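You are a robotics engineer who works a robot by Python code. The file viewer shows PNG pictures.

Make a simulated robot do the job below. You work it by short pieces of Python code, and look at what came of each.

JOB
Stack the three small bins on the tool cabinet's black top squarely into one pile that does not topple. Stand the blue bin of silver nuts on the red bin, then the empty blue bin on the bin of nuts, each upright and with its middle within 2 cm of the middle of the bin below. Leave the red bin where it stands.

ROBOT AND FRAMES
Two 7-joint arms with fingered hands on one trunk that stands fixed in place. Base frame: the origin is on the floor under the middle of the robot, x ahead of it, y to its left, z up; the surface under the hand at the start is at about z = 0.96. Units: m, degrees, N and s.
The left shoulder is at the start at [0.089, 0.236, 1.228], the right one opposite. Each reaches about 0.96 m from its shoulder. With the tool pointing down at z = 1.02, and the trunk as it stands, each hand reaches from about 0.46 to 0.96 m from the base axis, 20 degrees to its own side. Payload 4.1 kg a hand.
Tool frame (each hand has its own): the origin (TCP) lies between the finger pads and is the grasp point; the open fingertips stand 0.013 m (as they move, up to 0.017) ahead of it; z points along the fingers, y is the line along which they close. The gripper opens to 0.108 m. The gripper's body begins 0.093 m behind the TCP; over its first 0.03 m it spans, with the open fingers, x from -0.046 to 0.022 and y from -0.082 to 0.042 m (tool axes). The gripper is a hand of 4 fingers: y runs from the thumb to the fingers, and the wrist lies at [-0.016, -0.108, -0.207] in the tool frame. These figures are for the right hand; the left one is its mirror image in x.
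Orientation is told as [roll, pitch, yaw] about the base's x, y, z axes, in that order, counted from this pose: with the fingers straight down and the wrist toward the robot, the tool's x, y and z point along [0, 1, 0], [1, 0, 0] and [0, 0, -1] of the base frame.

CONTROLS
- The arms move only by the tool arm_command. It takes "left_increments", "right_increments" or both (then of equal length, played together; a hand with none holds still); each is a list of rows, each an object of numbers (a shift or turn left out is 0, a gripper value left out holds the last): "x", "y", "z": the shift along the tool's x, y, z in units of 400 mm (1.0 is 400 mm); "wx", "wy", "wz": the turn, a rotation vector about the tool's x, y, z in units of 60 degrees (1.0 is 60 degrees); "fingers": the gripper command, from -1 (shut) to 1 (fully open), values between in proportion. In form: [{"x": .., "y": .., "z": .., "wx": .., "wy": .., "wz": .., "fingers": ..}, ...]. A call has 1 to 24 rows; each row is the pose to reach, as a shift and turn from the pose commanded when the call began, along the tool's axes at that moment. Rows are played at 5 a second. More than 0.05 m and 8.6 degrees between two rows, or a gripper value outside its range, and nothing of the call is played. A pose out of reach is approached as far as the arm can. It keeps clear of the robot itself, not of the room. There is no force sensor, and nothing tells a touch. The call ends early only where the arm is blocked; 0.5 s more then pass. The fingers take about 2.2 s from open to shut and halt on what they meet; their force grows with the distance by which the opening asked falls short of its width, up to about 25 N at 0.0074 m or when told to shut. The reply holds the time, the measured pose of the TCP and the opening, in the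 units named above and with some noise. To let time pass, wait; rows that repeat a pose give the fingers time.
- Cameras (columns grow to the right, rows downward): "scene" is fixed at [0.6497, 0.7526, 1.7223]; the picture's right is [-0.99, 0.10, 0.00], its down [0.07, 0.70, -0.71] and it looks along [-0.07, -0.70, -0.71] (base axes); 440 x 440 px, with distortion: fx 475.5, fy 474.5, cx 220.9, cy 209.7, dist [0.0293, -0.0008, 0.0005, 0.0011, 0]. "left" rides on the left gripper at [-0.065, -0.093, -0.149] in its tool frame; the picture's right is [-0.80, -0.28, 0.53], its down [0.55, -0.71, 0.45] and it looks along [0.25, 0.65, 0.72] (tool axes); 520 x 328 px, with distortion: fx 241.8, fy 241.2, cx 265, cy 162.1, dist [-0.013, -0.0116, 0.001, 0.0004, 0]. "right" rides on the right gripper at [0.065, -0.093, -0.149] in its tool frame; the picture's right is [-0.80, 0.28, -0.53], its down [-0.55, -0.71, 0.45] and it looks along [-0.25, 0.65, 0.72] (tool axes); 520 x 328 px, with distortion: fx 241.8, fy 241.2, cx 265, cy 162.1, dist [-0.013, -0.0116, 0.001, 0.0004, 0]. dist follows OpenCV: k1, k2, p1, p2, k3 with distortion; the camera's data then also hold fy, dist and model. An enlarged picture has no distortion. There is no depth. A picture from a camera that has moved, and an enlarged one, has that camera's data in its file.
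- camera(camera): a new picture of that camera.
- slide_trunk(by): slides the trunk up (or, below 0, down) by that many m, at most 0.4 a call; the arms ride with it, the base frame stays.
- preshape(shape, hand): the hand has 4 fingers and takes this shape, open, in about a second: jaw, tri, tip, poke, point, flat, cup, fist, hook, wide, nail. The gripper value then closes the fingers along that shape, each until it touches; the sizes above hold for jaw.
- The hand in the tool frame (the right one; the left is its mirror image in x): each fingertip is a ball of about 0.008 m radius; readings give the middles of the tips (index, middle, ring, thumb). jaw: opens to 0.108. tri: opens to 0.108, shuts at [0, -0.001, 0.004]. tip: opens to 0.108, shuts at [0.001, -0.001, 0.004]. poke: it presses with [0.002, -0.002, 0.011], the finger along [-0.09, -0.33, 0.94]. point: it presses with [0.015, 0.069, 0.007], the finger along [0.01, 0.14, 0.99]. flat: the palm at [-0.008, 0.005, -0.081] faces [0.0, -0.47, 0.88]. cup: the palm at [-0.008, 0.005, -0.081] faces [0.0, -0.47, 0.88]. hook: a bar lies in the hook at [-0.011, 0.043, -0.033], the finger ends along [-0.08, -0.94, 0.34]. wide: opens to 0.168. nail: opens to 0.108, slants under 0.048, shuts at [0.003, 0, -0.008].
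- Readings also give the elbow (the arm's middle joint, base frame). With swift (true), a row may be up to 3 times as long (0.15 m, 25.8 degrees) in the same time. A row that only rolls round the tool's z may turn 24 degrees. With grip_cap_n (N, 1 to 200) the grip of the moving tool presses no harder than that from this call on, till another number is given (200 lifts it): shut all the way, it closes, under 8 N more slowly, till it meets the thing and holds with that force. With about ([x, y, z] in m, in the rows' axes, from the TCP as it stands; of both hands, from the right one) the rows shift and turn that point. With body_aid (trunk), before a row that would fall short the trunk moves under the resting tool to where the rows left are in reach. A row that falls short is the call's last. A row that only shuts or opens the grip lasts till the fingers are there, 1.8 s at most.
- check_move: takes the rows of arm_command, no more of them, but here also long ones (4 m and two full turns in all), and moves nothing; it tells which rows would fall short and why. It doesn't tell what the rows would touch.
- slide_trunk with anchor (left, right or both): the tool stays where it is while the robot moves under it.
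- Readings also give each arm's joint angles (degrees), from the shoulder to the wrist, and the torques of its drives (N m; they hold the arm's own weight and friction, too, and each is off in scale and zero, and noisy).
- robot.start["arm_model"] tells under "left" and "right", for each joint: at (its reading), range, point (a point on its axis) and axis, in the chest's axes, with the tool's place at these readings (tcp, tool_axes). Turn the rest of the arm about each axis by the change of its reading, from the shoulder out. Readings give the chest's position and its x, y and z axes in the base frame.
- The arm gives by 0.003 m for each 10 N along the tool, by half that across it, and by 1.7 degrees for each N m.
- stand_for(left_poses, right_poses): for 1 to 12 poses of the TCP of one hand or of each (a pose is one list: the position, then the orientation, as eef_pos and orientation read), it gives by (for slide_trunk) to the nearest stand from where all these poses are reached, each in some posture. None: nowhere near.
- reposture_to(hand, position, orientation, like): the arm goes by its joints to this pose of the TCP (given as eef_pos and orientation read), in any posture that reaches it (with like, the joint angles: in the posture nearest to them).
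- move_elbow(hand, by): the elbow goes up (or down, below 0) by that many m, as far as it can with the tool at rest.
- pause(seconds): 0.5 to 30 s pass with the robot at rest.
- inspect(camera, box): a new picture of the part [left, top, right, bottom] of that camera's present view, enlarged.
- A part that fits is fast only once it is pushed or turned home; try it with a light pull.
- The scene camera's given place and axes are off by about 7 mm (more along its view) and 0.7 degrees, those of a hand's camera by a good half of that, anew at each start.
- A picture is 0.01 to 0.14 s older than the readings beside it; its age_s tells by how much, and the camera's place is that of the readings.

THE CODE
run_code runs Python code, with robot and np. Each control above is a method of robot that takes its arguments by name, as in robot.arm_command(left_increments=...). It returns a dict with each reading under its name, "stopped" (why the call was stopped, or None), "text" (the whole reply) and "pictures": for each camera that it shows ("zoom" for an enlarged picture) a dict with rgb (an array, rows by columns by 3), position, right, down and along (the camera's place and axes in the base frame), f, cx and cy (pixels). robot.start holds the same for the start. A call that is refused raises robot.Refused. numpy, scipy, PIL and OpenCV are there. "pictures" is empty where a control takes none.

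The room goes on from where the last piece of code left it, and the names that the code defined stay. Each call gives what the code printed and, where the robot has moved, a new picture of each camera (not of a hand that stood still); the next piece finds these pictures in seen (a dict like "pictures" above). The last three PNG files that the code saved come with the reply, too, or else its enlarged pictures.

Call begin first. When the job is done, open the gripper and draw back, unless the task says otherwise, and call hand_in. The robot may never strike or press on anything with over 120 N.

Request:
begin()

```text
The code runs in /workdir/runs/start0.
time: 0.0
left_eef_pos: [0.4935, 0.3115, 1.221]
left_orientation: [0.0, 0.1, 0.0]
left_grip_width: 0.1076
left_shape: jaw
left_fingertips: [[-0.0094, 0.0603, 0.0038], [0.0094, 0.0617, 0.0045], [0.0285, 0.0625, 0.0006], [0.007, -0.0619, 0.0022]]
left_joint angles: [58.4, 84.0, -15.8, 118.1, -95.5, 97.2, -134.1]
left_joint torques: [14.48, 9.66, 7.49, -3.0, 0.25, -0.56, 0.07]
left_elbow: [0.2417, 0.5865, 1.2774]
right_eef_pos: [0.6336, -0.1413, 1.2597]
right_orientation: [-0.1, 0.1, 0.1]
right_grip_width: 0.1077
right_shape: jaw
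right_fingertips: [[0.0093, 0.0604, 0.0041], [-0.01, 0.062, 0.004], [-0.0281, 0.0609, 0.0001], [-0.0066, -0.0614, 0.0028]]
right_joint angles: [86.3, 54.4, -46.2, 115.5, 71.7, -103.5, 72.5]
right_joint torques: [20.18, 7.09, 6.92, -0.64, -1.31, 0.34, -0.03]
right_elbow: [0.4152, -0.4379, 1.3018]
trunk travel left (down, up): [-0.725, 0.215]
chest position: [0.0047, 0.0008, 1.2179]
chest axes: [[1.0, 0.0, -0.0039], [0.0, 1.0, -0.0008], [0.0039, 0.0008, 1.0]]
at 0 s; pictures: scene, right, left
```

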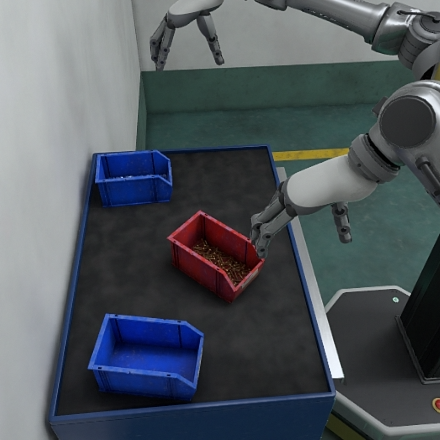

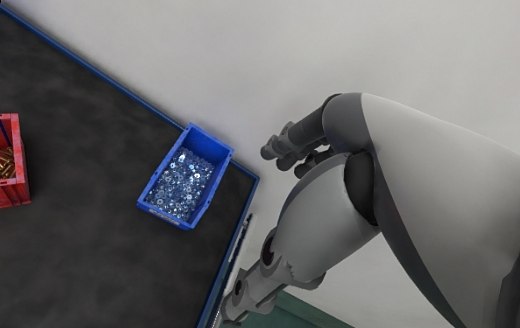

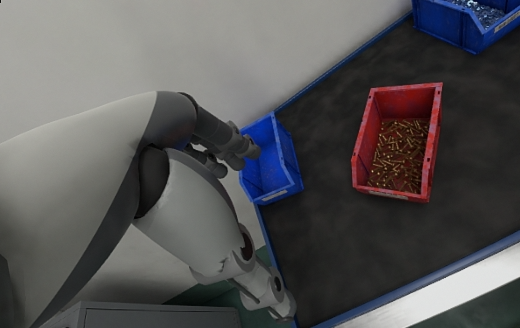

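```python
import numpy as np, cv2
from PIL import Image
print(robot.start.keys())
for k,p in robot.start['pictures'].items():
    print(k,{a:(b if a!='rgb' else b.shape) for a,b in p.items()})
print(robot.start['arm_model'])
Z={}
Z['s_red']=robot.inspect(camera='scene',box=[155,195,275,315])['pictures']['zoom']
Z['s_nut']=robot.inspect(camera='scene',box=[80,125,190,235])['pictures']['zoom']
Z['s_emp']=robot.inspect(camera='scene',box=[80,290,215,425])['pictures']['zoom']
for k,p in Z.items():
    print(k,{a:(b if a!='rgb' else b.shape) for a,b in p.items()})
```

```text
dict_keys(['stopped', 'text', 'time', 'left_eef_pos', 'left_orientation', 'left_grip_width', 'left_shape', 'left_fingertips', 'left_joint angles', 'left_joint torques', 'left_elbow', 'right_eef_pos', 'right_orientation', 'right_grip_width', 'right_shape', 'right_fingertips', 'right_joint angles', 'right_joint torques', 'right_elbow', 'trunk travel left (down, up)', 'chest position', 'chest axes', 'pictures', 'arm_model'])
scene {'position': array([0.6497, 0.7526, 1.7223]), 'right': array([-0.9949,  0.1012,  0.    ]), 'down': array([ 0.0717,  0.7045, -0.7061]), 'along': array([-0.0715, -0.7025, -0.7081]), 'f': 475.5, 'cx': 220.9, 'cy': 209.7, 'fy': 474.5, 'dist': array([ 0.0293, -0.0008,  0.0005,  0.0011,  0.    ]), 'model': 'radial', 'age_s': 0.065, 'rgb': (440, 440, 3)}
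right {'position': array([ 0.5409, -0.0731,  1.4088]), 'right': array([ 0.2833, -0.797 ,  0.5335]), 'down': array([-0.7061, -0.5497, -0.4463]), 'along': array([ 0.6489, -0.2503, -0.7185]), 'f': 241.8, 'cx': 265.0, 'cy': 162.1, 'fy': 241.2, 'dist': array([-0.013 , -0.0116,  0.001 ,  0.0004,  0.    ]), 'model': 'radial', 'age_s': 0.02, 'rgb': (328, 520, 3)}
left {'position': array([0.4009, 0.2478, 1.3708]), 'right': array([-0.2845, -0.7982, -0.5309]), 'down': array([-0.7062,  0.5491, -0.447 ]), 'along': array([ 0.6483,  0.2478, -0.7199]), 'f': 241.8, 'cx': 265.0, 'cy': 162.1, 'fy': 241.2, 'dist': array([-0.013 , -0.0116,  0.001 ,  0.0004,  0.    ]), 'model': 'radial', 'age_s': 0.036, 'rgb': (328, 520, 3)}
{'left': {'at': [58.41, 83.96, -15.79, 118.07, -95.55, 97.24, -134.14], 'range': [[-66.0, 170.0], [-23.0, 147.0], [-147.0, 147.0], [2.0, 144.0], [-164.0, 164.0], [-115.0, 115.0], [-172.0, 172.0]], 'point': [[0.0653, 0.1646, 0.0007], [0.0838, 0.2351, 0.0107], [0.1224, 0.343, 0.0195], [0.2349, 0.585, 0.0598], [0.3047, 0.5313, 0.126], [0.3736, 0.326, 0.2141], [0.407, 0.3261, 0.1704]], 'axis': [[0.0011, -0.9551, -0.2963], [0.5206, -0.2524, 0.8156], [-0.3357, -0.9389, -0.0763], [0.6138, -0.1566, -0.7738], [-0.4725, 0.7123, -0.519], [0.5702, 0.6961, 0.4363], [-0.6071, -0.0008, 0.7946]], 'slides': [False, False, False, False, False, False, False], 'tcp': [0.4832, 0.31, 0.0078], 'tool_axes': [[-0.0001, 1.0, 0.0009], [1.0, 0.0001, 0.0066], [0.0066, 0.0009, -1.0]]}, 'right': {'at': [86.27, 54.44, -46.16, 115.5, 71.66, -103.5, 72.5], 'range': [[-66.0, 170.0], [-23.0, 147.0], [-147.0, 147.0], [2.0, 144.0], [-164.0, 164.0], [-115.0, 115.0], [-172.0, 172.0]], 'point': [[0.0653, -0.1667, 0.0004], [0.0869, -0.2343, 0.0199], [0.1781, -0.3025, 0.035], [0.406, -0.4381, 0.0851], [0.4446, -0.347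, 0.1336], [0.5144, -0.1585, 0.253], [0.5478, -0.1585, 0.2093]], 'axis': [[-0.0011, -0.9556, 0.2947], [-0.0614, -0.2941, -0.9538], [0.7938, -0.5937, 0.132], [-0.3748, -0.3067, 0.8749], [0.0906, 0.9271, 0.3638], [0.7578, -0.3012, 0.5788], [0.6071, 0.0006, -0.7946]], 'slides': [False, False, False, False, False, False, False], 'tcp': [0.624, -0.1422, 0.0468], 'tool_axes': [[0.0001, 1.0, 0.0008], [1.0, -0.0001, 0.0067], [0.0067, 0.0008, -1.0]]}}
s_red {'position': array([0.6497, 0.7526, 1.7223]), 'right': array([-0.9949,  0.1012,  0.    ]), 'down': array([ 0.0717,  0.7045, -0.7061]), 'along': array([-0.0715, -0.7025, -0.7081]), 'f': 1742.6, 'cx': 241.6, 'cy': 54.0, 'age_s': 0.065, 'rgb': (440, 440, 3)}
s_nut {'position': array([0.6497, 0.7526, 1.7223]), 'right': array([-0.9949,  0.1012,  0.    ]), 'down': array([ 0.0717,  0.7045, -0.7061]), 'along': array([-0.0715, -0.7025, -0.7081]), 'f': 1899.3, 'cx': 562.6, 'cy': 338.7, 'age_s': 0.065, 'rgb': (440, 440, 3)}
s_emp {'position': array([0.6497, 0.7526, 1.7223]), 'right': array([-0.9949,  0.1012,  0.    ]), 'down': array([ 0.0717,  0.7045, -0.7061]), 'along': array([-0.0715, -0.7025, -0.7081]), 'f': 1553.7, 'cx': 459.1, 'cy': -261.4, 'age_s': 0.065, 'rgb': (440, 440, 3)}
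at 0 s; pictures: 002_zoom.png, 003_zoom.png, 004_zoom.png
```

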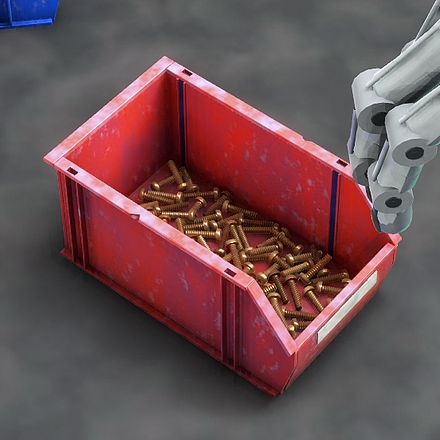

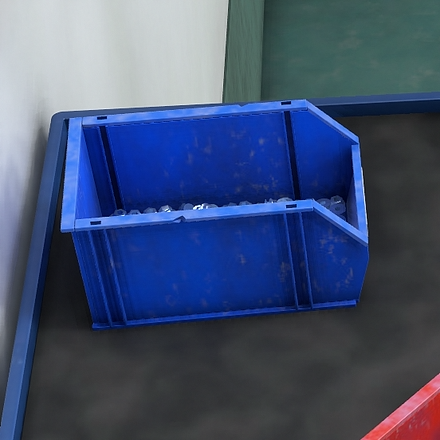

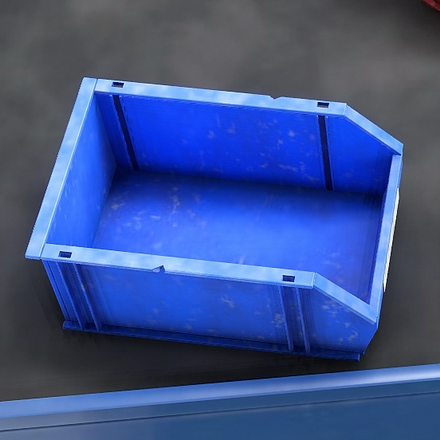

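```python
Z['r_nut']=robot.inspect(camera='right',box=[125,110,250,240])['pictures']['zoom']
Z['l_red']=robot.inspect(camera='left',box=[330,70,470,215])['pictures']['zoom']
Z['l_emp']=robot.inspect(camera='left',box=[220,100,330,215])['pictures']['zoom']
for k,p in Z.items():
    print(k,{a:(b if a!='rgb' else b.shape) for a,b in p.items()})
```

```text
s_red {'position': array([0.6497, 0.7526, 1.7223]), 'right': array([-0.9949,  0.1012,  0.    ]), 'down': array([ 0.0717,  0.7045, -0.7061]), 'along': array([-0.0715, -0.7025, -0.7081]), 'f': 1742.6, 'cx': 241.6, 'cy': 54.0, 'age_s': 0.065, 'rgb': (440, 440, 3)}
s_nut {'position': array([0.6497, 0.7526, 1.7223]), 'right': array([-0.9949,  0.1012,  0.    ]), 'down': array([ 0.0717,  0.7045, -0.7061]), 'along': array([-0.0715, -0.7025, -0.7081]), 'f': 1899.3, 'cx': 562.6, 'cy': 338.7, 'age_s': 0.065, 'rgb': (440, 440, 3)}
s_emp {'position': array([0.6497, 0.7526, 1.7223]), 'right': array([-0.9949,  0.1012,  0.    ]), 'down': array([ 0.0717,  0.7045, -0.7061]), 'along': array([-0.0715, -0.7025, -0.7081]), 'f': 1553.7, 'cx': 459.1, 'cy': -261.4, 'age_s': 0.065, 'rgb': (440, 440, 3)}
r_nut {'position': array([ 0.5409, -0.0731,  1.4088]), 'right': array([ 0.2833, -0.797 ,  0.5335]), 'down': array([-0.7061, -0.5497, -0.4463]), 'along': array([ 0.6489, -0.2503, -0.7185]), 'f': 602.7, 'cx': 454.6, 'cy': 131.4, 'age_s': 0.02, 'rgb': (327, 520, 3)}
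l_red {'position': array([0.4009, 0.2478, 1.3708]), 'right': array([-0.2845, -0.7982, -0.5309]), 'down': array([-0.7062,  0.5491, -0.447 ]), 'along': array([ 0.6483,  0.2478, -0.7199]), 'f': 533.8, 'cx': -43.0, 'cy': 208.7, 'age_s': 0.036, 'rgb': (327, 520, 3)}
l_emp {'position': array([0.4009, 0.2478, 1.3708]), 'right': array([-0.2845, -0.7982, -0.5309]), 'down': array([-0.7062,  0.5491, -0.447 ]), 'along': array([ 0.6483,  0.2478, -0.7199]), 'f': 685.3, 'cx': 231.5, 'cy': 176.8, 'age_s': 0.036, 'rgb': (327, 520, 3)}
at 0 s; pictures: 005_zoom.png, 006_zoom.png, 007_zoom.png
```

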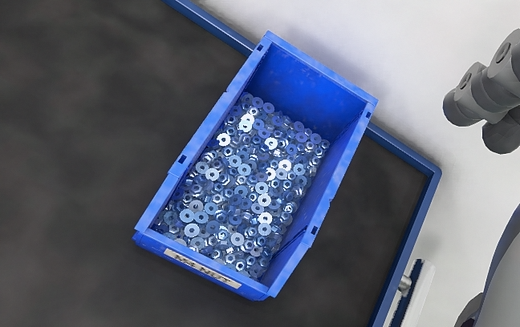

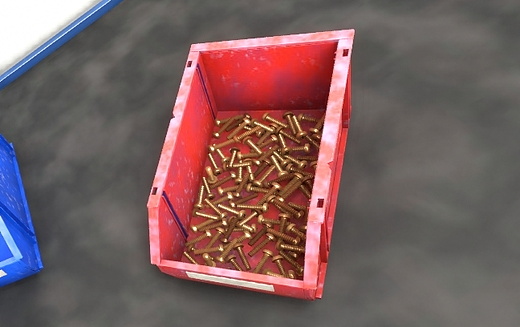

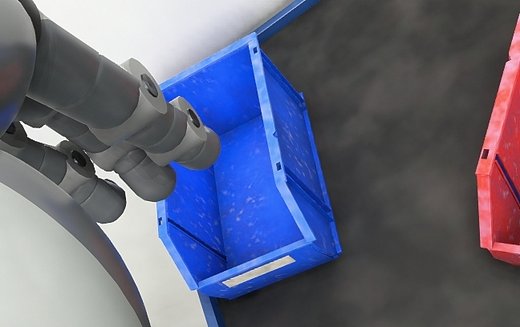

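```python
from scipy.spatial.transform import Rotation as Rot
from scipy.optimize import least_squares
np.set_printoptions(precision=4,suppress=True,linewidth=150)
def ray(p,uv):
    u,v=uv
    fy=p.get('fy',p['f'])
    if 'dist' in p:
        K=np.array([[p['f'],0,p['cx']],[0,fy,p['cy']],[0,0,1]])
        x,y=cv2.undistortPoints(np.array([[[u,v]]],float),K,np.array(p['dist'],float))[0,0]
    else:
        x,y=(u-p['cx'])/p['f'],(v-p['cy'])/fy
    d=x*np.array(p['right'])+y*np.array(p['down'])+np.array(p['along'])
    return np.array(p['position']),d/np.linalg.norm(d)
def proj(p,X):
    X=np.atleast_2d(X)-p['position']
    c=np.stack([X@p['right'],X@p['down'],X@p['along']],1)
    x,y=c[:,0]/c[:,2],c[:,1]/c[:,2]
    fy=p.get('fy',p['f'])
    if 'dist' in p:
        k1,k2,p1,p2,k3=p['dist']; r2=x*x+y*y; s=1+k1*r2+k2*r2**2+k3*r2**3
        x,y=x*s+2*p1*x*y+p2*(r2+2*x*x),y*s+p1*(r2+2*y*y)+2*p2*x*y
    return np.stack([p['f']*x+p['cx'],fy*y+p['cy']],1)
def tri(obs):
    A=np.zeros((3,3));b=np.zeros(3);rs=[]
    for p,uv in obs:
        o,d=ray(p,uv);M=np.eye(3)-np.outer(d,d);A+=M;b+=M@o;rs.append((o,M))
    X=np.linalg.solve(A,b)
    return X,[round(float(np.linalg.norm(M@(X-o))),4) for o,M in rs]
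def onz(p,uv,z):
    o,d=ray(p,uv);return o+d*(z-o[2])/d[2]
OBS={
's_red':dict(BL=(44,158),BR=(166,56),sBL=(72,171),sBR=(187,72),sFL=(229,272),sFR=(342,163)),
'l_red':dict(BL=(192,45),BR=(354,30),sBL=(189,64),sBR=(346,52),sFL=(154,191),sFR=(320,203)),
's_nut':dict(BL=(61,232),BR=(69,118),sBL=(96,222),sBR=(102,117),sFL=(291,207),sFR=(286,102)),
'r_nut':dict(BL=(268,31),BR=(378,100),sBL=(260,48),sBR=(369,115),sFL=(182,159),sFR=(314,230)),
's_emp':dict(BL=(25,257),BR=(84,78),sBL=(65,254),sBR=(118,84),sFL=(288,279),sFR=(323,104)),
'l_emp':dict(BR=(256,33),sBR=(255,50),sFR=(279,167),sFL=(160,221))}
for a,b in [('s_red','l_red'),('s_nut','r_nut'),('s_emp','l_emp')]:
    P={}
    for k in OBS[b]:
        X,e=tri([(Z[a],OBS[a][k]),(Z[b],OBS[b][k])]);P[k]=X
        print(a,k,X,e)
    for k1,k2 in [('BL','BR'),('sBL','sBR'),('sFL','sFR'),('sBL','sFL'),('sBR','sFR')]:
        if k1 in P and k2 in P: d=P[k1]-P[k2];print('  ',k1,k2,np.linalg.norm(d).round(4),np.degrees(np.arctan2(d[1],d[0])).round(1))
for nm,uv in [('s_red',(62,252)),('s_red',(275,397)),('s_nut',(92,329)),('s_nut',(357,304)),('s_emp',(63,329)),('s_emp',(360,361))]:
    print(nm,onz(Z[nm],uv,0.96))
```

```text
s_red BL [0.6924 0.1422 1.0453] [0.0033, 0.0033]
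s_red BR [0.6242 0.0734 1.0457] [0.004, 0.004]
s_red sBL [0.6783 0.1534 1.0459] [0.0032, 0.0032]
s_red sBR [0.6138 0.0865 1.0453] [0.004, 0.004]
s_red sFL [0.6042 0.226  1.0438] [0.0027, 0.0027]
s_red sFR [0.5392 0.1586 1.0419] [0.0036, 0.0036]
   BL BR 0.0969 45.3
   sBL sBR 0.0928 46.0
   sFL sFR 0.0936 46.1
   sBL sFL 0.1038 -44.4
   sBR sFR 0.1038 -44.0
s_nut BL [ 0.8433 -0.0324  1.043 ] [0.0036, 0.0036]
s_nut BR [ 0.8463 -0.1289  1.0448] [0.0036, 0.0036]
s_nut sBL [ 0.8244 -0.0358  1.0451] [0.0033, 0.0033]
s_nut sBR [ 0.828  -0.1281  1.045 ] [0.0041, 0.0041]
s_nut sFL [ 0.7205 -0.0405  1.0417] [0.0031, 0.0031]
s_nut sFR [ 0.7237 -0.1334  1.0425] [0.0038, 0.0038]
   BL BR 0.0966 91.8
   sBL sBR 0.0924 92.3
   sFL sFR 0.0929 92.0
   sBL sFL 0.104 2.6
   sBR sFR 0.1045 2.9
s_emp BR [0.7955 0.3012 1.0455] [0.0016, 0.0016]
s_emp sBR [0.778  0.3075 1.0475] [0.002, 0.002]
s_emp sFR [0.676  0.3287 1.0456] [0.0017, 0.0017]
s_emp sFL [0.6953 0.4197 1.0467] [0.0013, 0.0013]
   sFL sFR 0.093 78.1
   sBR sFR 0.1042 -11.7
s_red [0.6876 0.1406 0.96  ]
s_red [0.5809 0.2469 0.96  ]
s_nut [ 0.8387 -0.0386  0.96  ]
s_nut [ 0.688  -0.0438  0.96  ]
s_emp [0.8132 0.393  0.96  ]
s_emp [0.6656 0.4243 0.96  ]
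at 0 s; pictures: none, as the robot has not moved
```

```python
R0=np.array([[0,1,0],[1,0,0],[0,0,-1.]]).T
def Rof(o): return Rot.from_euler('xyz',o,degrees=True).as_matrix()@R0
def Oof(R): return Rot.from_matrix(R@R0.T).as_euler('xyz',degrees=True)
S={'r':robot.start}
def upd(r):
    if 'left_eef_pos' in r: S['r']=r
    if r.get('stopped'): print('STOPPED',r['stopped'])
    return r
def pose(h): return np.array(S['r'][h+'_eef_pos']),Rof(S['r'][h+'_orientation'])
def show(h):
    r=S['r'];print(h,'t',r['time'],r[h+'_eef_pos'],r[h+'_orientation'],'w',r[h+'_grip_width'],'q',r[h+'_joint angles'],'elb',r[h+'_elbow'])
def row(dp,dR,f=None):
    w=np.degrees(Rot.from_matrix(dR).as_rotvec())/60
    d=dict(x=float(dp[0]/.4),y=float(dp[1]/.4),z=float(dp[2]/.4),wx=float(w[0]),wy=float(w[1]),wz=float(w[2]))
    if f is not None:d['fingers']=float(f)
    return d
def rows_to(h,p,R,step=0.03,ang=6,n=None,ease=True):
    p0,Rc=pose(h);dp=Rc.T@(np.array(p)-p0);rv=Rot.from_matrix(Rc.T@R).as_rotvec()
    k=1.5 if ease else 1
    if n is None: n=int(max(1,np.ceil(k*np.linalg.norm(dp)/step),np.ceil(k*np.degrees(np.linalg.norm(rv))/ang)))
    ss=np.arange(1,n+1)/n
    if ease: ss=ss*ss*(3-2*ss)
    return [row(dp*s,Rot.from_rotvec(rv*s).as_matrix()) for s in ss]
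def go(h,p,o,step=0.03,ang=6,**kw):
    R=Rof(o) if np.ndim(o)==1 else o
    p=np.array(p,float)
    rows=rows_to(h,p,R,step,ang)
    if len(rows)>24:
        m=int(np.ceil(len(rows)/22));p0,Rc=pose(h);rv=Rot.from_matrix(Rc.T@R).as_rotvec()
        for i in range(1,m+1):
            r=go(h,p0+(p-p0)*i/m,Rc@Rot.from_rotvec(rv*i/m).as_matrix(),step,ang,**kw)
            if r.get('stopped'): return r
        return r
    r=upd(robot.arm_command(**{h+'_increments':rows},**kw))
    e=np.linalg.norm(pose(h)[0]-p)
    if e>0.004: print('ERR',e,r['text'][:400])
    return r
def chk(h,wps):
    p0,Rc=pose(h)
    rows=[row(Rc.T@(np.array(p)-p0),Rc.T@Rof(o)) for p,o in wps]
    r=robot.check_move(**{h+'_increments':rows});print(r['text']);return r
chk('right',[([0.7,-0.1,1.2],[0,0,45]),([0.76,-0.085,1.15],[0,0,92]),([0.76,-0.085,1.02],[0,0,92]),([0.76,-0.085,1.15],[0,0,92]),([0.605,0.16,1.15],[0,0,46]),([0.605,0.16,1.10],[0,0,46]),([0.605,0.16,1.25],[0,0,46]),([0.735,0.365,1.25],[0,0,78]),([0.735,0.365,1.02],[0,0,78])])
chk('left',[([0.6,0.35,1.2],[0,0,-50]),([0.735,0.365,1.15],[0,0,-102]),([0.735,0.365,1.02],[0,0,-102]),([0.735,0.365,1.22],[0,0,-102]),([0.605,0.16,1.22],[0,0,-134]),([0.605,0.16,1.17],[0,0,-134])])
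chk('left',[([0.45,0.5,1.25],[0,0,0])])
```

```text
right hand would fall short: row 8, 9 (row 8: the arm is stretched; short by 0.095 m and 12.0 degrees; no clear posture reaches the last pose from here; with body_aid the robot looks for a place from which the rows are in reach)
right fingertips at the last pose, as now bent (base frame): [[0.739, 0.427, 1.018], [0.758, 0.424, 1.018], [0.775, 0.42, 1.022], [0.729, 0.304, 1.02]]
left hand would fall short: row 1, 2, 3, 4, 5, 6 (row 1: joint 7 at its end (1 is at the shoulder); short by 0.053 m and 24.0 degrees; another posture of the arm reaches the last pose; with body_aid the robot looks for a place from which the rows are in reach)
left fingertips at the last pose, as now bent (base frame): [[0.554, 0.122, 1.167], [0.567, 0.108, 1.167], [0.58, 0.096, 1.171], [0.65, 0.199, 1.17]]
every row is in reach
left fingertips at the last pose, as now bent (base frame): [[0.509, 0.491, 1.247], [0.51, 0.51, 1.247], [0.51, 0.528, 1.251], [0.387, 0.507, 1.249]]
at 0 s; pictures: scene
```

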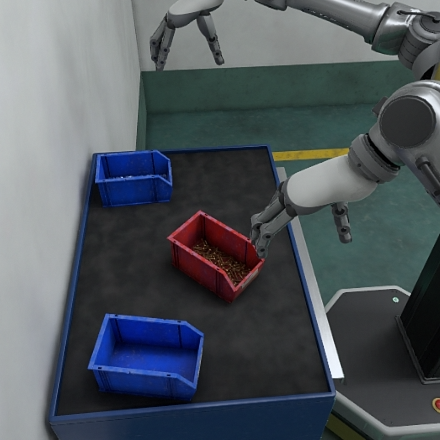

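```python
AM=robot.start['arm_model']
def fk(h,q,full=False,dz=0):
    m=AM[h];R=np.eye(3);t=np.zeros(3);pts=[]
    for i in range(7):
        a=np.array(m['axis'][i]);a=a/np.linalg.norm(a);p=np.array(m['point'][i])
        pts.append(R@p+t)
        Ri=Rot.from_rotvec(a*np.radians(q[i]-m['at'][i])).as_matrix()
        t=R@(p-Ri@p)+t;R=R@Ri
    C=np.array(robot.start['chest axes']).T;c=np.array(robot.start['chest position'])+[0,0,dz]
    P=C@(R@np.array(m['tcp'])+t)+c;Rt=C@R@np.array(m['tool_axes']).T
    if full:return P,Rt,np.array([C@x+c for x in pts])
    return P,Rt
for h in['left','right']:
    P,R,pts=fk(h,AM[h]['at'],True);print(P,Oof(R));print(pts)
def ik(h,p,o,q0,dz=0,wreg=1e-4):
    Rt=Rof(o);lo,hi=np.array(AM[h]['range']).T
    def f(q):
        P,R=fk(h,q,dz=dz)
        return np.r_[(P-p)*10,Rot.from_matrix(Rt.T@R).as_rotvec()*2,(q-q0)*wreg]
    s=least_squares(f,np.clip(q0,lo+3.1,hi-3.1),bounds=(lo+3,hi-3),max_nfev=60)
    return s.x,np.linalg.norm(s.fun[:6])
print(robot.stand_for(left_poses=[[0.735,0.365,1.02,0,0,-102],[0.735,0.365,1.22,0,0,-102],[0.605,0.16,1.22,0,0,-134],[0.605,0.16,1.17,0,0,-134]])['text'])
print(robot.stand_for(left_poses=[[0.735,0.365,1.02,0,0,78],[0.735,0.365,1.22,0,0,78],[0.605,0.16,1.22,0,0,46],[0.605,0.16,1.17,0,0,46]])['text'])
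print(robot.stand_for(right_poses=[[0.735,0.365,1.02,0,0,78],[0.735,0.365,1.22,0,0,78],[0.605,0.16,1.22,0,0,46],[0.605,0.16,1.17,0,0,46]])['text'])
rng=np.random.default_rng(0)
import time
t0=time.time()
for tgt in [([0.735,0.365,1.02],[0,0,-102]),([0.605,0.16,1.2],[0,0,-134]),([0.735,0.365,1.02],[0,0,78]),([0.605,0.16,1.2],[0,0,46])]:
    print(tgt)
    lo,hi=np.array(AM['left']['range']).T
    for i in range(8):
        q,e=ik('left',np.array(tgt[0]),tgt[1],rng.uniform(lo,hi)*0.7)
        if e<0.01: print('  ',q.round(0),fk('left',q,True)[2][3])
print(time.time()-t0)
```

```text
[0.4879 0.3108 1.2236] [ 0.0057 -0.1547  0.0058]
[[0.07   0.1654 1.2182]
 [0.0885 0.2359 1.2281]
 [0.1272 0.3438 1.2366]
 [0.2398 0.5858 1.2763]
 [0.3099 0.5322 1.3423]
 [0.3791 0.327  1.4303]
 [0.4124 0.327  1.3865]]
[ 0.6289 -0.1414  1.2624] [-0.     -0.1604 -0.0057]
[[ 0.07   -0.1659  1.2182]
 [ 0.0917 -0.2335  1.2376]
 [ 0.1829 -0.3017  1.2524]
 [ 0.411  -0.4372  1.3018]
 [ 0.4498 -0.3461  1.35  ]
 [ 0.5201 -0.1575  1.469 ]
 [ 0.5533 -0.1575  1.4252]]
by: None
by: 0.1
by: None
([0.735, 0.365, 1.02], [0, 0, -102])
   [  84.   42. -144.   12.   13.  101.   57.] [0.4432 0.3875 1.2195]
   [  84.   30.   33.    9.   20. -112. -109.] [0.4627 0.3316 1.2551]
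   [  84.   42. -144.   12.   13.  101.   57.] [0.4431 0.3877 1.2203]
   [  84.   42. -144.   13.   13.  101.   57.] [0.443  0.3881 1.2213]
   [  84.   42. -144.   13.   12.  101.   57.] [0.4429 0.3882 1.2219]
([0.605, 0.16, 1.2], [0, 0, -134])
   [  87.   50.  -48.   80.  131. -108.  -69.] [0.4265 0.4124 1.2957]
   [  83.   47.  -39.   81.  127. -112.  -65.] [0.4339 0.4049 1.2686]
   [ 96.  53. -82.  63. -39. 102.  81.] [0.4198 0.4074 1.3372]
   [ 97.  53. -83.  63. -38. 101.  81.] [0.4191 0.4073 1.3394]
   [ 85.  47. -55.  60. -56. 112.  90.] [0.4381 0.3954 1.2732]
   [  83.   47.  -39.   81.  127. -112.  -65.] [0.4339 0.4049 1.2686]
([0.735, 0.365, 1.02], [0, 0, 78])
   [  57.    8.   10.   68.  -36. -112.   64.] [0.4224 0.2339 1.0378]
   [  57.    8.   10.   68.  -36. -112.   64.] [0.4223 0.2339 1.0378]
   [  97.   55. -107.   88.   78.  -87.  131.] [0.4117 0.425  1.3302]
   [  60.   -3.   40.   86.  117.  103. -147.] [0.42   0.1775 1.0424]
   [ 69.  -9.  49.  64. -72. -92.  51.] [0.4287 0.1276 1.0843]
   [  57.    6.   13.   67.  -39. -111.   62.] [0.4229 0.2243 1.0391]
   [ 66.  -6.  42.  64. -66. -96.  52.] [0.4277 0.1437 1.0718]
([0.605, 0.16, 1.2], [0, 0, 46])
   [ 101.   56.  -73.  119.   82. -112.  125.] [0.4029 0.4156 1.3719]
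   [ 101.   56.  -73.  119.   82. -112.  125.] [0.4029 0.4156 1.3719]
   [ 101.   54.  -69.   96. -106.  112.  -78.] [0.4082 0.405  1.3737]
3.7284045219421387
at 0 s; pictures: scene
```

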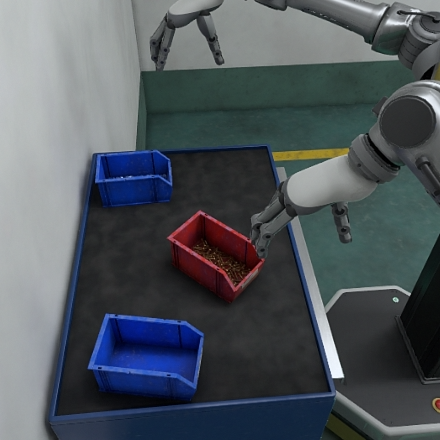

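```python
def rodr(a,th):
    K=np.array([[0,-a[2],a[1]],[a[2],0,-a[0]],[-a[1],a[0],0]]);return np.eye(3)+np.sin(th)*K+(1-np.cos(th))*K@K
CH=np.array(robot.start['chest axes']).T;CP=np.array(robot.start['chest position'])
PRE={h:(np.array([np.array(a)/np.linalg.norm(a) for a in AM[h]['axis']]),np.array(AM[h]['point']),np.array(AM[h]['at']),np.array(AM[h]['tcp']),np.array(AM[h]['tool_axes']).T,np.array(AM[h]['range'])) for h in AM}
def fkj(h,q,dz=0):
    A,Pn,at,tcp,TA,_=PRE[h];R=CH.copy();t=CP+[0,0,dz];ax=[];pt=[]
    for i in range(7):
        ax.append(R@A[i]);pt.append(R@Pn[i]+t)
        Ri=rodr(A[i],np.radians(q[i]-at[i]));t=R@(Pn[i]-Ri@Pn[i])+t;R=R@Ri
    P=R@tcp+t;ax=np.array(ax);pt=np.array(pt)
    J=np.vstack([np.cross(ax,P-pt).T,ax.T])
    return P,R@TA,J,pt
def ik2(h,p,Rt,q0,dz=0,it=80):
    lo,hi=PRE[h][5].T;q=np.array(q0,float);W=np.array([1,1,1,.3,.3,.3])
    for k in range(it):
        P,R,J,pt=fkj(h,q,dz)
        e=np.r_[p-P,cv2.Rodrigues(Rt@R.T)[0].ravel()]*W;J=J*W[:,None]
        Ji=J.T@np.linalg.inv(J@J.T+1e-4*np.eye(6))
        g=np.exp(-(q-lo)/10)-np.exp(-(hi-q)/10)
        dq=Ji@e+(np.eye(7)-Ji@J)@g*(0.3 if k<it-8 else 0)
        dq*=min(1,0.3/np.abs(dq).max())
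        q=np.clip(q+np.degrees(dq),lo,hi)
    return q,np.linalg.norm(e),np.minimum(q-lo,hi-q).min(),pt
def Rtilt(yaw,t): return Rof([0,0,yaw])@Rot.from_euler('y',t,degrees=True).as_matrix()
t0=time.time()
for name,y1,y2,seeds in [('neg',-102,-134,[[84,42,-100,40,-20,100,70],[84,40,-20,50,110,-105,-80],[50,60,-30,70,-60,80,100]]),('pos',78,46,[[97,55,-107,88,78,-87,131],[60,30,-30,80,-100,90,-60]])]:
  for dz in [0,-0.15,-0.3]:
    for tilt in [0,-15,15]:
      for sd in seeds:
        q=sd;out=[]
        for p,y in [([0.735,0.365,1.02],y1),([0.735,0.365,1.21],y1),([0.605,0.16,1.21],y2),([0.605,0.16,1.17],y2)]:
            q,e,m,pt=ik2('left',np.array(p),Rtilt(y,tilt),q,dz,it=40);out.append((q,e,m,pt[3]))
        if max(o[1] for o in out)<0.002: print(name,dz,tilt,'marg',[round(o[2]) for o in out],out[0][0].round(0),out[3][0].round(0),out[0][3].round(2),out[3][3].round(2))
print(time.time()-t0)
print(Rtilt(-102,15)[:,2])
```

```text
neg 0 15 marg [38, 21, 31, 35] [ 80.  60. -97.  45. -26.  77.  59.] [101.  63. -99.  78. -27.  80.  66.] [0.39 0.48 1.25] [0.38 0.46 1.37]
neg 0 15 marg [26, 18, 24, 28] [ 63.  56. -38.  64. 108. -89. -88.] [ 86.  61. -57.  92. 135. -87. -82.] [0.38 0.48 1.18] [0.39 0.47 1.31]
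neg 0 15 marg [25, 15, 25, 30] [ 66.  54. -50.  39. -65.  90.  68.] [ 91.  61. -81.  76. -38.  85.  73.] [0.39 0.47 1.18] [0.39 0.46 1.32]
pos 0 0 marg [29, 23, 26, 23] [  98.   55. -110.   88.   79.  -86.  131.] [ 127.   54. -111.  121.   89.  -84.  130.] [0.41 0.42 1.34] [0.35 0.37 1.49]
pos 0 0 marg [21, 19, 28, 31] [  88.   54.  -86.   64. -113.   94.  -74.] [ 125.   53. -110.   98.  -89.   84.  -72.] [0.42 0.43 1.29] [0.36 0.37 1.48]
pos 0 -15 marg [26, 26, 16, 13] [  92.   63. -104.  101.   63.  -82.  146.] [ 119.   63. -104.  131.   75.  -82.  142.] [0.38 0.47 1.32] [0.34 0.43 1.45]
pos 0 -15 marg [24, 22, 30, 34] [  80.   61.  -74.   80. -124.   91.  -62.] [ 119.   61. -100.  108.  -99.   81.  -60.] [0.39 0.48 1.27] [0.35 0.42 1.45]
pos 0 15 marg [24, 16, 25, 27] [ 100.   44. -116.   72.   92.  -91.  114.] [ 130.   45. -116.  111.  101.  -88.  117.] [0.44 0.36 1.33] [0.36 0.31 1.51]
pos 0 15 marg [17, 12, 23, 25] [  93.   44.  -98.   46. -103.   98.  -90.] [ 128.   44. -117.   87.  -81.   90.  -85.] [0.45 0.37 1.3 ] [0.38 0.31 1.49]
pos -0.15 0 marg [24, 16, 23, 25] [ 114.   56. -114.   84.   90.  -91.  121.] [ 140.   55. -110.  108.  103.  -90.  113.] [0.39 0.4  1.27] [0.3  0.36 1.4 ]
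pos -0.15 0 marg [18, 13, 21, 24] [ 107.   55. -100.   59.  -99.   97.  -83.] [ 138.   53. -112.   84.  -78.   91.  -89.] [0.4  0.41 1.24] [0.31 0.35 1.39]
pos -0.15 -15 marg [29, 23, 28, 26] [ 110.   65. -107.   98.   77.  -86.  136.] [ 135.   64. -103.  118.   93.  -85.  126.] [0.36 0.46 1.26] [0.29 0.42 1.37]
pos -0.15 -15 marg [21, 19, 26, 29] [  99.   64.  -84.   75. -112.   94.  -69.] [ 134.   62. -103.   94.  -86.   86.  -76.] [0.37 0.46 1.22] [0.3  0.41 1.37]
pos -0.3 -15 marg [24, 16, 20, 22] [ 125.   62. -111.   85.   88.  -91.  122.] [ 146.   59. -102.   95.  104.  -93.  108.] [0.33 0.42 1.18] [0.26 0.37 1.26]
2.9011921882629395
[ 0.2532 -0.0538 -0.9659]
at 0 s; pictures: none, as the robot has not moved
```

```python
go('left',[0.45,0.50,1.25],[0,0,0]);show('left')
upd(robot.preshape(shape='wide',hand='right'));print(S['r']['right_fingertips'])
V=[]
def snap(h,tag):
    r=robot.camera(camera=h);p=r['pictures'][h];p['tag']=tag;p['cam']=h;p['tcp']=pose(h) if h!='scene' else None;V.append(p);return p
def zoom(h,box,tag):
    r=robot.inspect(camera=h,box=[int(b) for b in box]);p=r['pictures']['zoom'];p['tag']=tag;p['cam']=h;p['tcp']=pose(h) if h!='scene' else None;Z[tag]=p;return p
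go('right',[0.70,-0.12,1.22],[0,0,60]);show('right')
p=snap('right','a')
```

```text
left t 3.1 [0.4492, 0.4992, 1.2511] [-0.1, 0.1, 0.0] w 0.1076 q [10.4, 88.7, 35.3, 101.4, -91.1, 98.5, -166.9] elb [0.1177, 0.6214, 1.2378]
[[0.0086, 0.0894, -0.018], [-0.01, 0.091, -0.0191], [-0.0277, 0.0873, -0.0186], [-0.0107, -0.0871, -0.0125]]
right t 8.4 [0.6979, -0.1209, 1.2212] [0.0, 0.2, 59.7] w 0.1679 q [81.4, 49.4, -40.7, 91.5, 93.1, -83.1, 0.1] elb [0.4252, -0.4207, 1.2625]
at 8 s; pictures: scene, right, left
```

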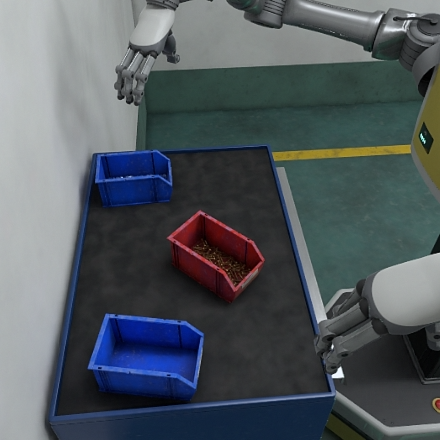

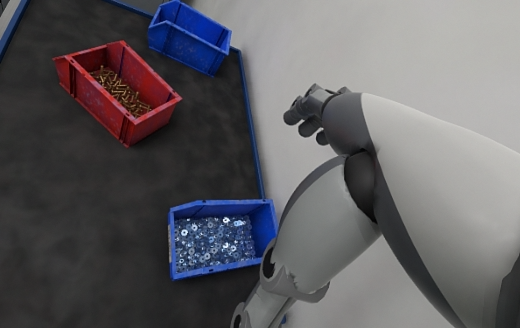

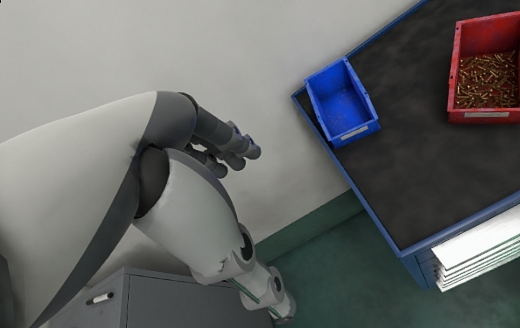

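```python
def save(imgs,name,scale=2):
    ims=[cv2.resize(np.asarray(i),None,fx=scale,fy=scale,interpolation=cv2.INTER_CUBIC) for i in imgs]
    Image.fromarray(np.vstack(ims)).save(name)
a=zoom('right',[150,185,300,290],'r2_nut');b=zoom('right',[40,35,200,155],'r2_red');c=zoom('scene',[160,198,272,310],'s2_red')
save([a['rgb']],'a.png');save([b['rgb']],'b.png');save([c['rgb']],'c.png')
```

```text
at 8 s; pictures: a.png, b.png, c.png
```

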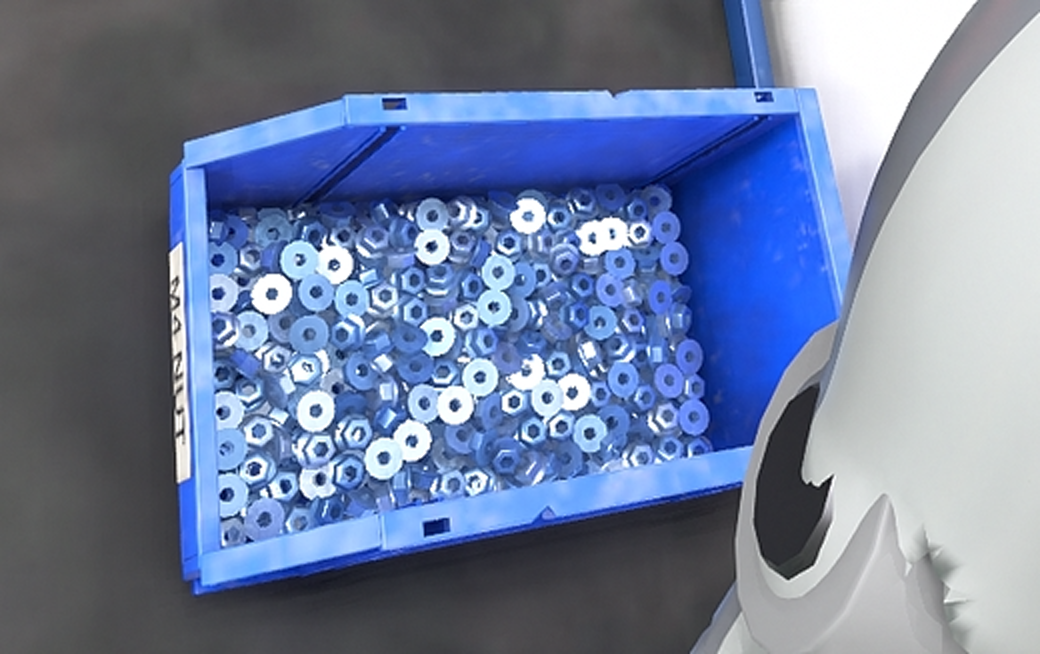

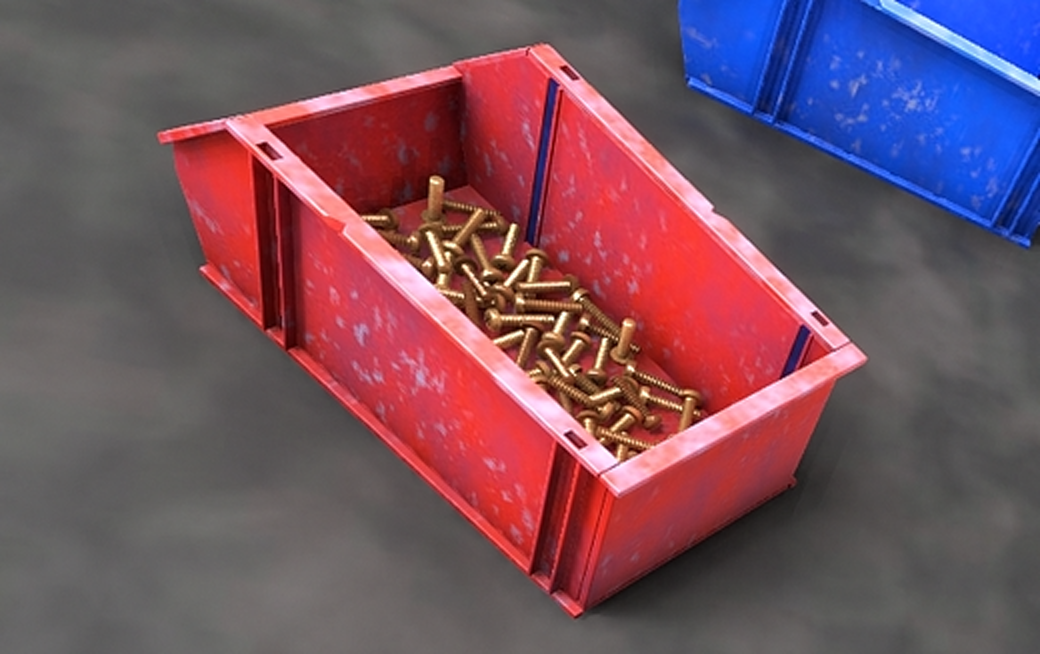

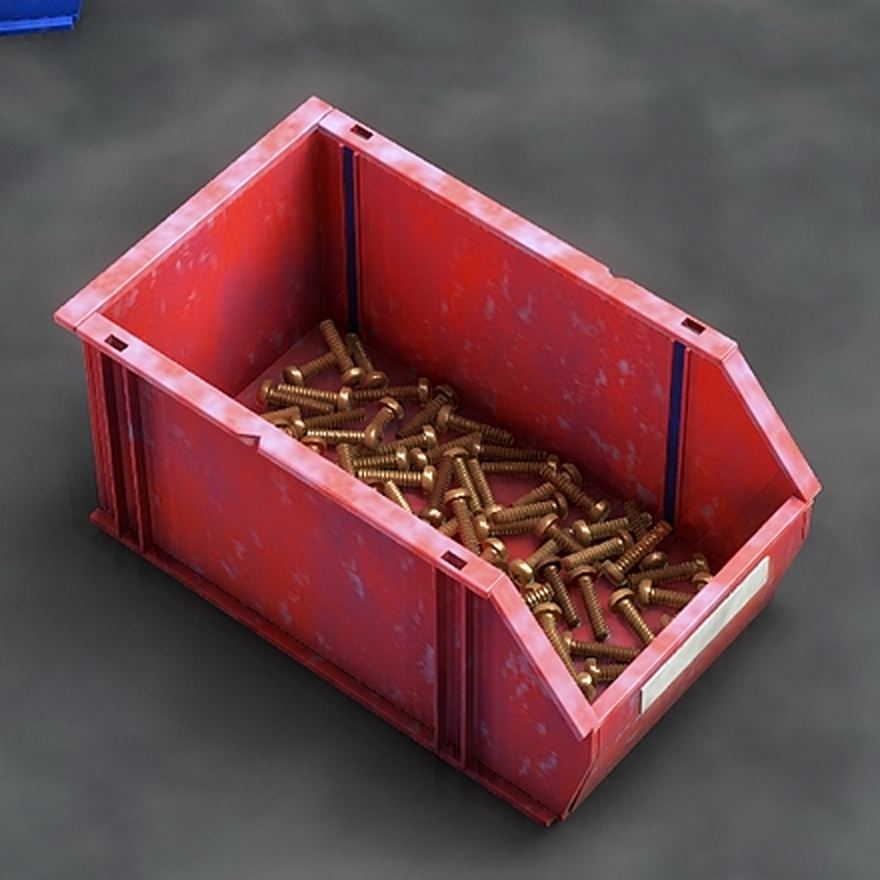

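```python
def o2(d): return {k:((v[0]+.5)/2-.5,(v[1]+.5)/2-.5) for k,v in d.items()}
OBS['r2_nut']=o2(dict(sFL=(394,103),sBL=(764,97),sFR=(436,526),BL=(814,89),KL=(345,95),KR=(383,549),EL=(186,142),ER=(202,586)))
OBS['r2_red']=o2(dict(sFR=(269,151),sBR=(574,439),sFL=(569,73),sBL=(819,318),BR=(618,494),BL=(866,358),KR=(226,121),KL=(548,44),ER=(159,133),fBR=(577,616),fFR=(200,270),fBL=(796,484)))
OBS['s2_red']=o2(dict(sBL=(116,343),sBR=(362,131),sFL=(454,560),sFR=(694,325),BL=(55,316),BR=(315,96),KL=(490,593),KR=(737,343),EL=(583,737),ER=(820,487),fBL=(90,517),fFL=(548,826)))
def binpts(c,hd,z0=0.965):
    R=Rot.from_euler('z',hd,degrees=True).as_matrix()
    return np.array([R@[a,b,0]+[c[0],c[1],z] for a in(-.085,.085) for b in(-.052,.052) for z in(z0,z0+.08)])
def autobox(h,P,m=6):
    p=robot.camera(camera=h)['pictures'][h];uv=proj(p,P);H,W=p['rgb'].shape[:2]
    return [max(0,uv[:,0].min()-m),max(0,uv[:,1].min()-m),min(W,uv[:,0].max()+m),min(H,uv[:,1].max()+m)]
go('right',[0.63,0.09,1.20],[0,0,46]);show('right')
a=zoom('right',autobox('right',binpts((0.6,0.165),-44)),'r3_red')
go('right',[0.76,-0.10,1.19],[0,0,92]);show('right')
b=zoom('right',autobox('right',binpts((0.76,-0.085),2)),'r4_nut')
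c=zoom('right',autobox('right',binpts((0.6,0.165),-44)),'r4_red')
save([a['rgb']],'a.png');save([b['rgb']],'b.png');save([c['rgb']],'c.png')
```

```text
right t 11.1 [0.6287, 0.0902, 1.2001] [0.0, 0.0, 46.4] w 0.1679 q [88.2, 31.7, -51.4, 102.2, 72.7, -82.3, 40.3] elb [0.4686, -0.2997, 1.2647]
right t 14.0 [0.7624, -0.1006, 1.1918] [-0.2, -0.4, 91.8] w 0.1679 q [89.1, 32.9, -39.5, 51.8, 102.1, -95.6, -49.6] elb [0.4676, -0.3083, 1.2814]
at 14 s; pictures: scene, right, a.png, b.png, c.png
```

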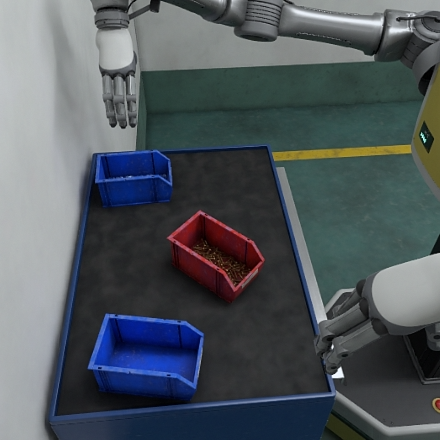

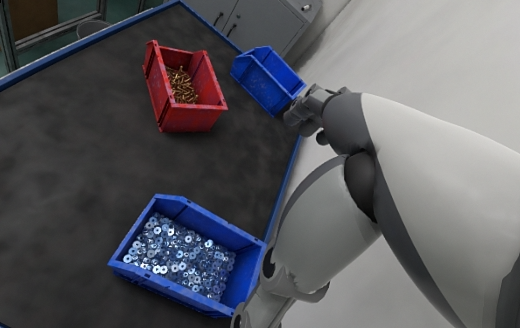

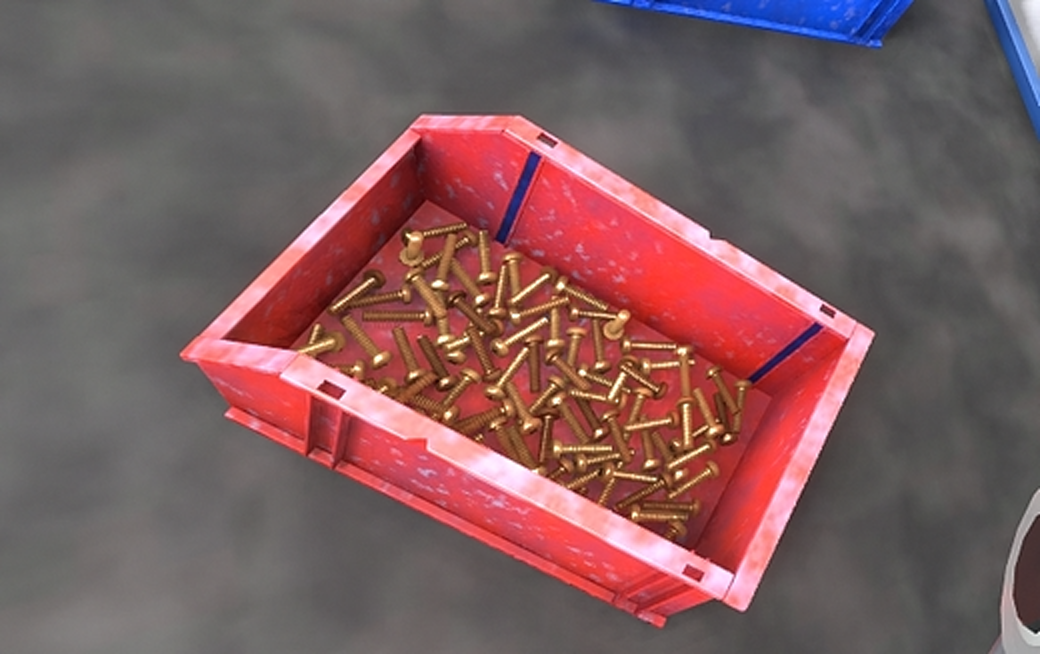

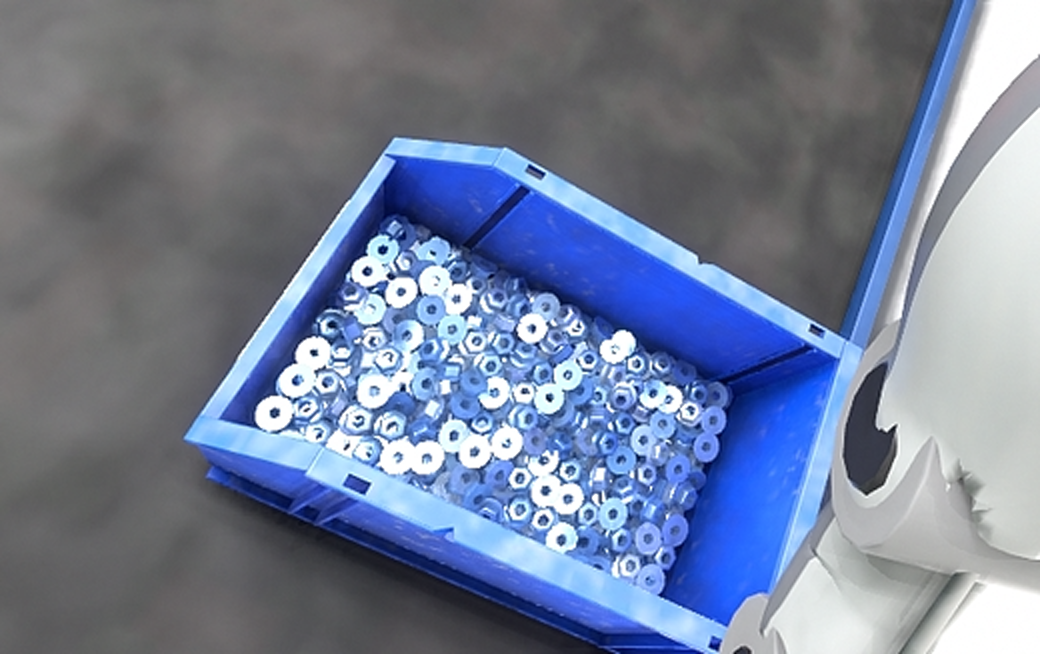

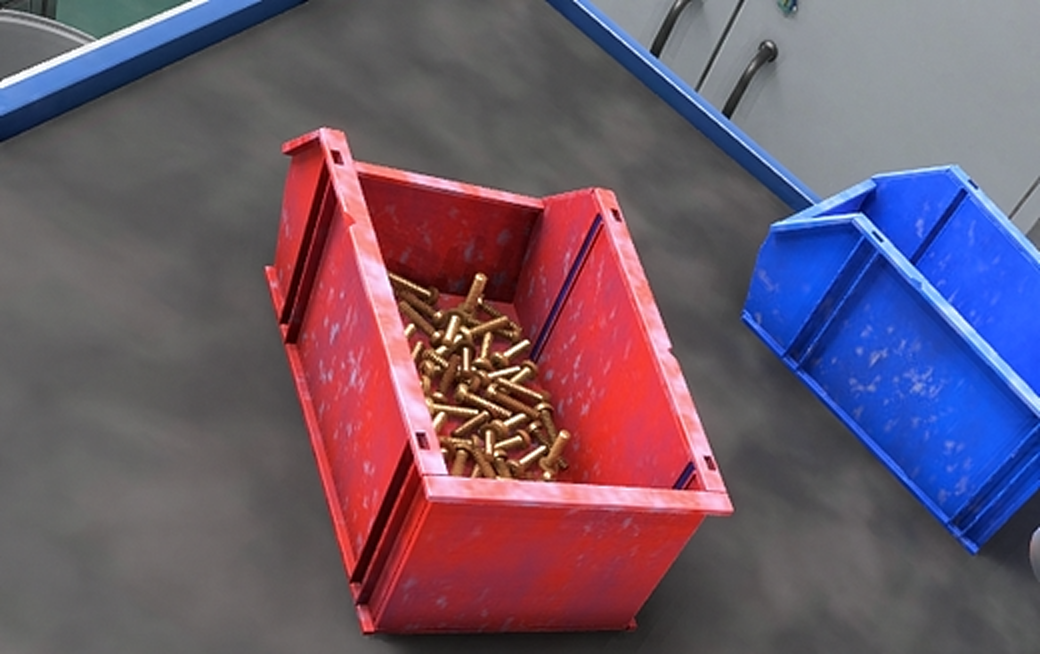

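```python
OBS['r3_red']=o2(dict(sFL=(547,140),sBL=(828,311),sFR=(332,390),sBR=(693,573),BL=(874,333),BR=(744,611),KL=(520,117),KR=(282,373),EL=(422,115),ER=(181,355),fFR=(225,416),fBR=(662,627)))
OBS['r4_nut']=o2(dict(sFL=(535,173),sBL=(817,330),sFR=(356,485),KL=(508,148),KR=(305,473),EL=(396,138),ER=(185,438),fFR=(206,477)))
OBS['r4_red']=o2(dict(sFR=(337,157),sBR=(422,441),sFL=(617,215),sBL=(711,462),BR=(427,497),BL=(733,511),KR=(320,129),KL=(612,190),ER=(283,147),fFR=(265,269),fBR=(363,633),fBL=(636,628)))
OBS['s_nut'].update(fBL=(92,329),fFL=(357,304));OBS['s_emp'].update(fBL=(63,329),fFL=(360,361))
OBS['s_red'].update(fBL=(62,252),fFL=(275,397))
CAMN={'s':0,'r':1,'l':2}
def corr(p,d):
    A=np.array([p['right'],p['down'],p['along']]).T
    U,_,Vt=np.linalg.svd(A);A=U@Vt
    q=dict(p);q['position']=np.array(p['position'])+A@d[:3];B=A@Rot.from_rotvec(d[3:]).as_matrix()
    q['right'],q['down'],q['along']=B.T;return q
def model(m):
    su,sv,bu,bv,ku,eu,ez,fb,ff,fv,H=m
    M={}
    for s,n in((1,'L'),(-1,'R')):
        M['sB'+n]=[su,s*sv,H];M['sF'+n]=[-su,s*sv,H];M['B'+n]=[bu,s*bv,H];M['K'+n]=[ku,s*bv,H];M['E'+n]=[eu,s*bv,ez];M['fB'+n]=[fb,s*fv,0];M['fF'+n]=[ff,s*fv,0]
    return {k:np.array(v) for k,v in M.items()}
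BN={'red':0,'nut':1,'emp':2}
def unpack(x): return x[:11],x[11],x[12:21].reshape(3,3),x[21:39].reshape(3,6)
def res(x,pr=False):
    m,z0,B,C=unpack(x);M=model(m);out=[]
    for tag,ob in OBS.items():
        b=B[BN[tag.split('_')[1]]];p=corr(Z[tag],C[CAMN[tag[0]]])
        R=Rot.from_euler('z',b[2],degrees=True).as_matrix()
        X=np.array([R@M[k]+[b[0],b[1],z0] for k in ob])
        dist=np.linalg.norm(X-p['position'],axis=1)[:,None]
        e=(proj(p,X)-np.array(list(ob.values())))/p['f']*dist*1000
        if pr:print(tag,np.abs(e).max().round(2),e.mean(0).round(2))
        out.append(e.ravel()/0.6)
    out.append((C/np.array([[.007]*3+[.012]*3,[.004]*3+[.007]*3,[.004]*3+[.007]*3])).ravel())
    return np.concatenate(out)
x0=np.r_[[.052,.046,.07,.049,-.06,-.09,.055,.065,-.085,.046,.08],.962,[.61,.155,-44,.775,-.085,2.5,.735,.365,-12],np.zeros(18)]
sol=least_squares(res,x0,x_scale='jac',loss='soft_l1');res(sol.x,True)
m,z0,B,C=unpack(sol.x);print('su,sv,bu,bv,ku,eu,ez,fb,ff,fv,H',m,z0);print(B);print(C)
```

```text
s_red 0.73 [-0.1  -0.02]
l_red 0.65 [0.01 0.04]
s_nut 2.13 [-0.06 -0.19]
r_nut 0.85 [-0.24 -0.19]
s_emp 0.85 [0.01 0.02]
l_emp 0.92 [-0.04 -0.09]
r2_nut 1.14 [0.04 0.46]
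r2_red 1.08 [-0.02  0.26]
s2_red 0.92 [ 0.07 -0.07]
r3_red 1.43 [ 0.08 -0.11]
r4_nut 1.08 [-0.04 -0.19]
r4_red 1.15 [ 0.07 -0.3 ]
su,sv,bu,bv,ku,eu,ez,fb,ff,fv,H [ 0.0534  0.0468  0.0717  0.0488 -0.065  -0.0929  0.0456  0.0683 -0.0835  0.0482  0.0781] 0.9645505500386415
[[  0.6143   0.1493 -43.8275]
 [  0.7856  -0.0943   2.6502]
 [  0.7421   0.359  -11.2733]]
[[ 0.0031 -0.0028 -0.0079  0.0049 -0.0128 -0.0101]
 [ 0.0065 -0.0022  0.006  -0.0046  0.0058 -0.0037]
 [ 0.0046 -0.0001  0.0029  0.0056 -0.0011 -0.0073]]
at 14 s; pictures: none, as the robot has not moved
```

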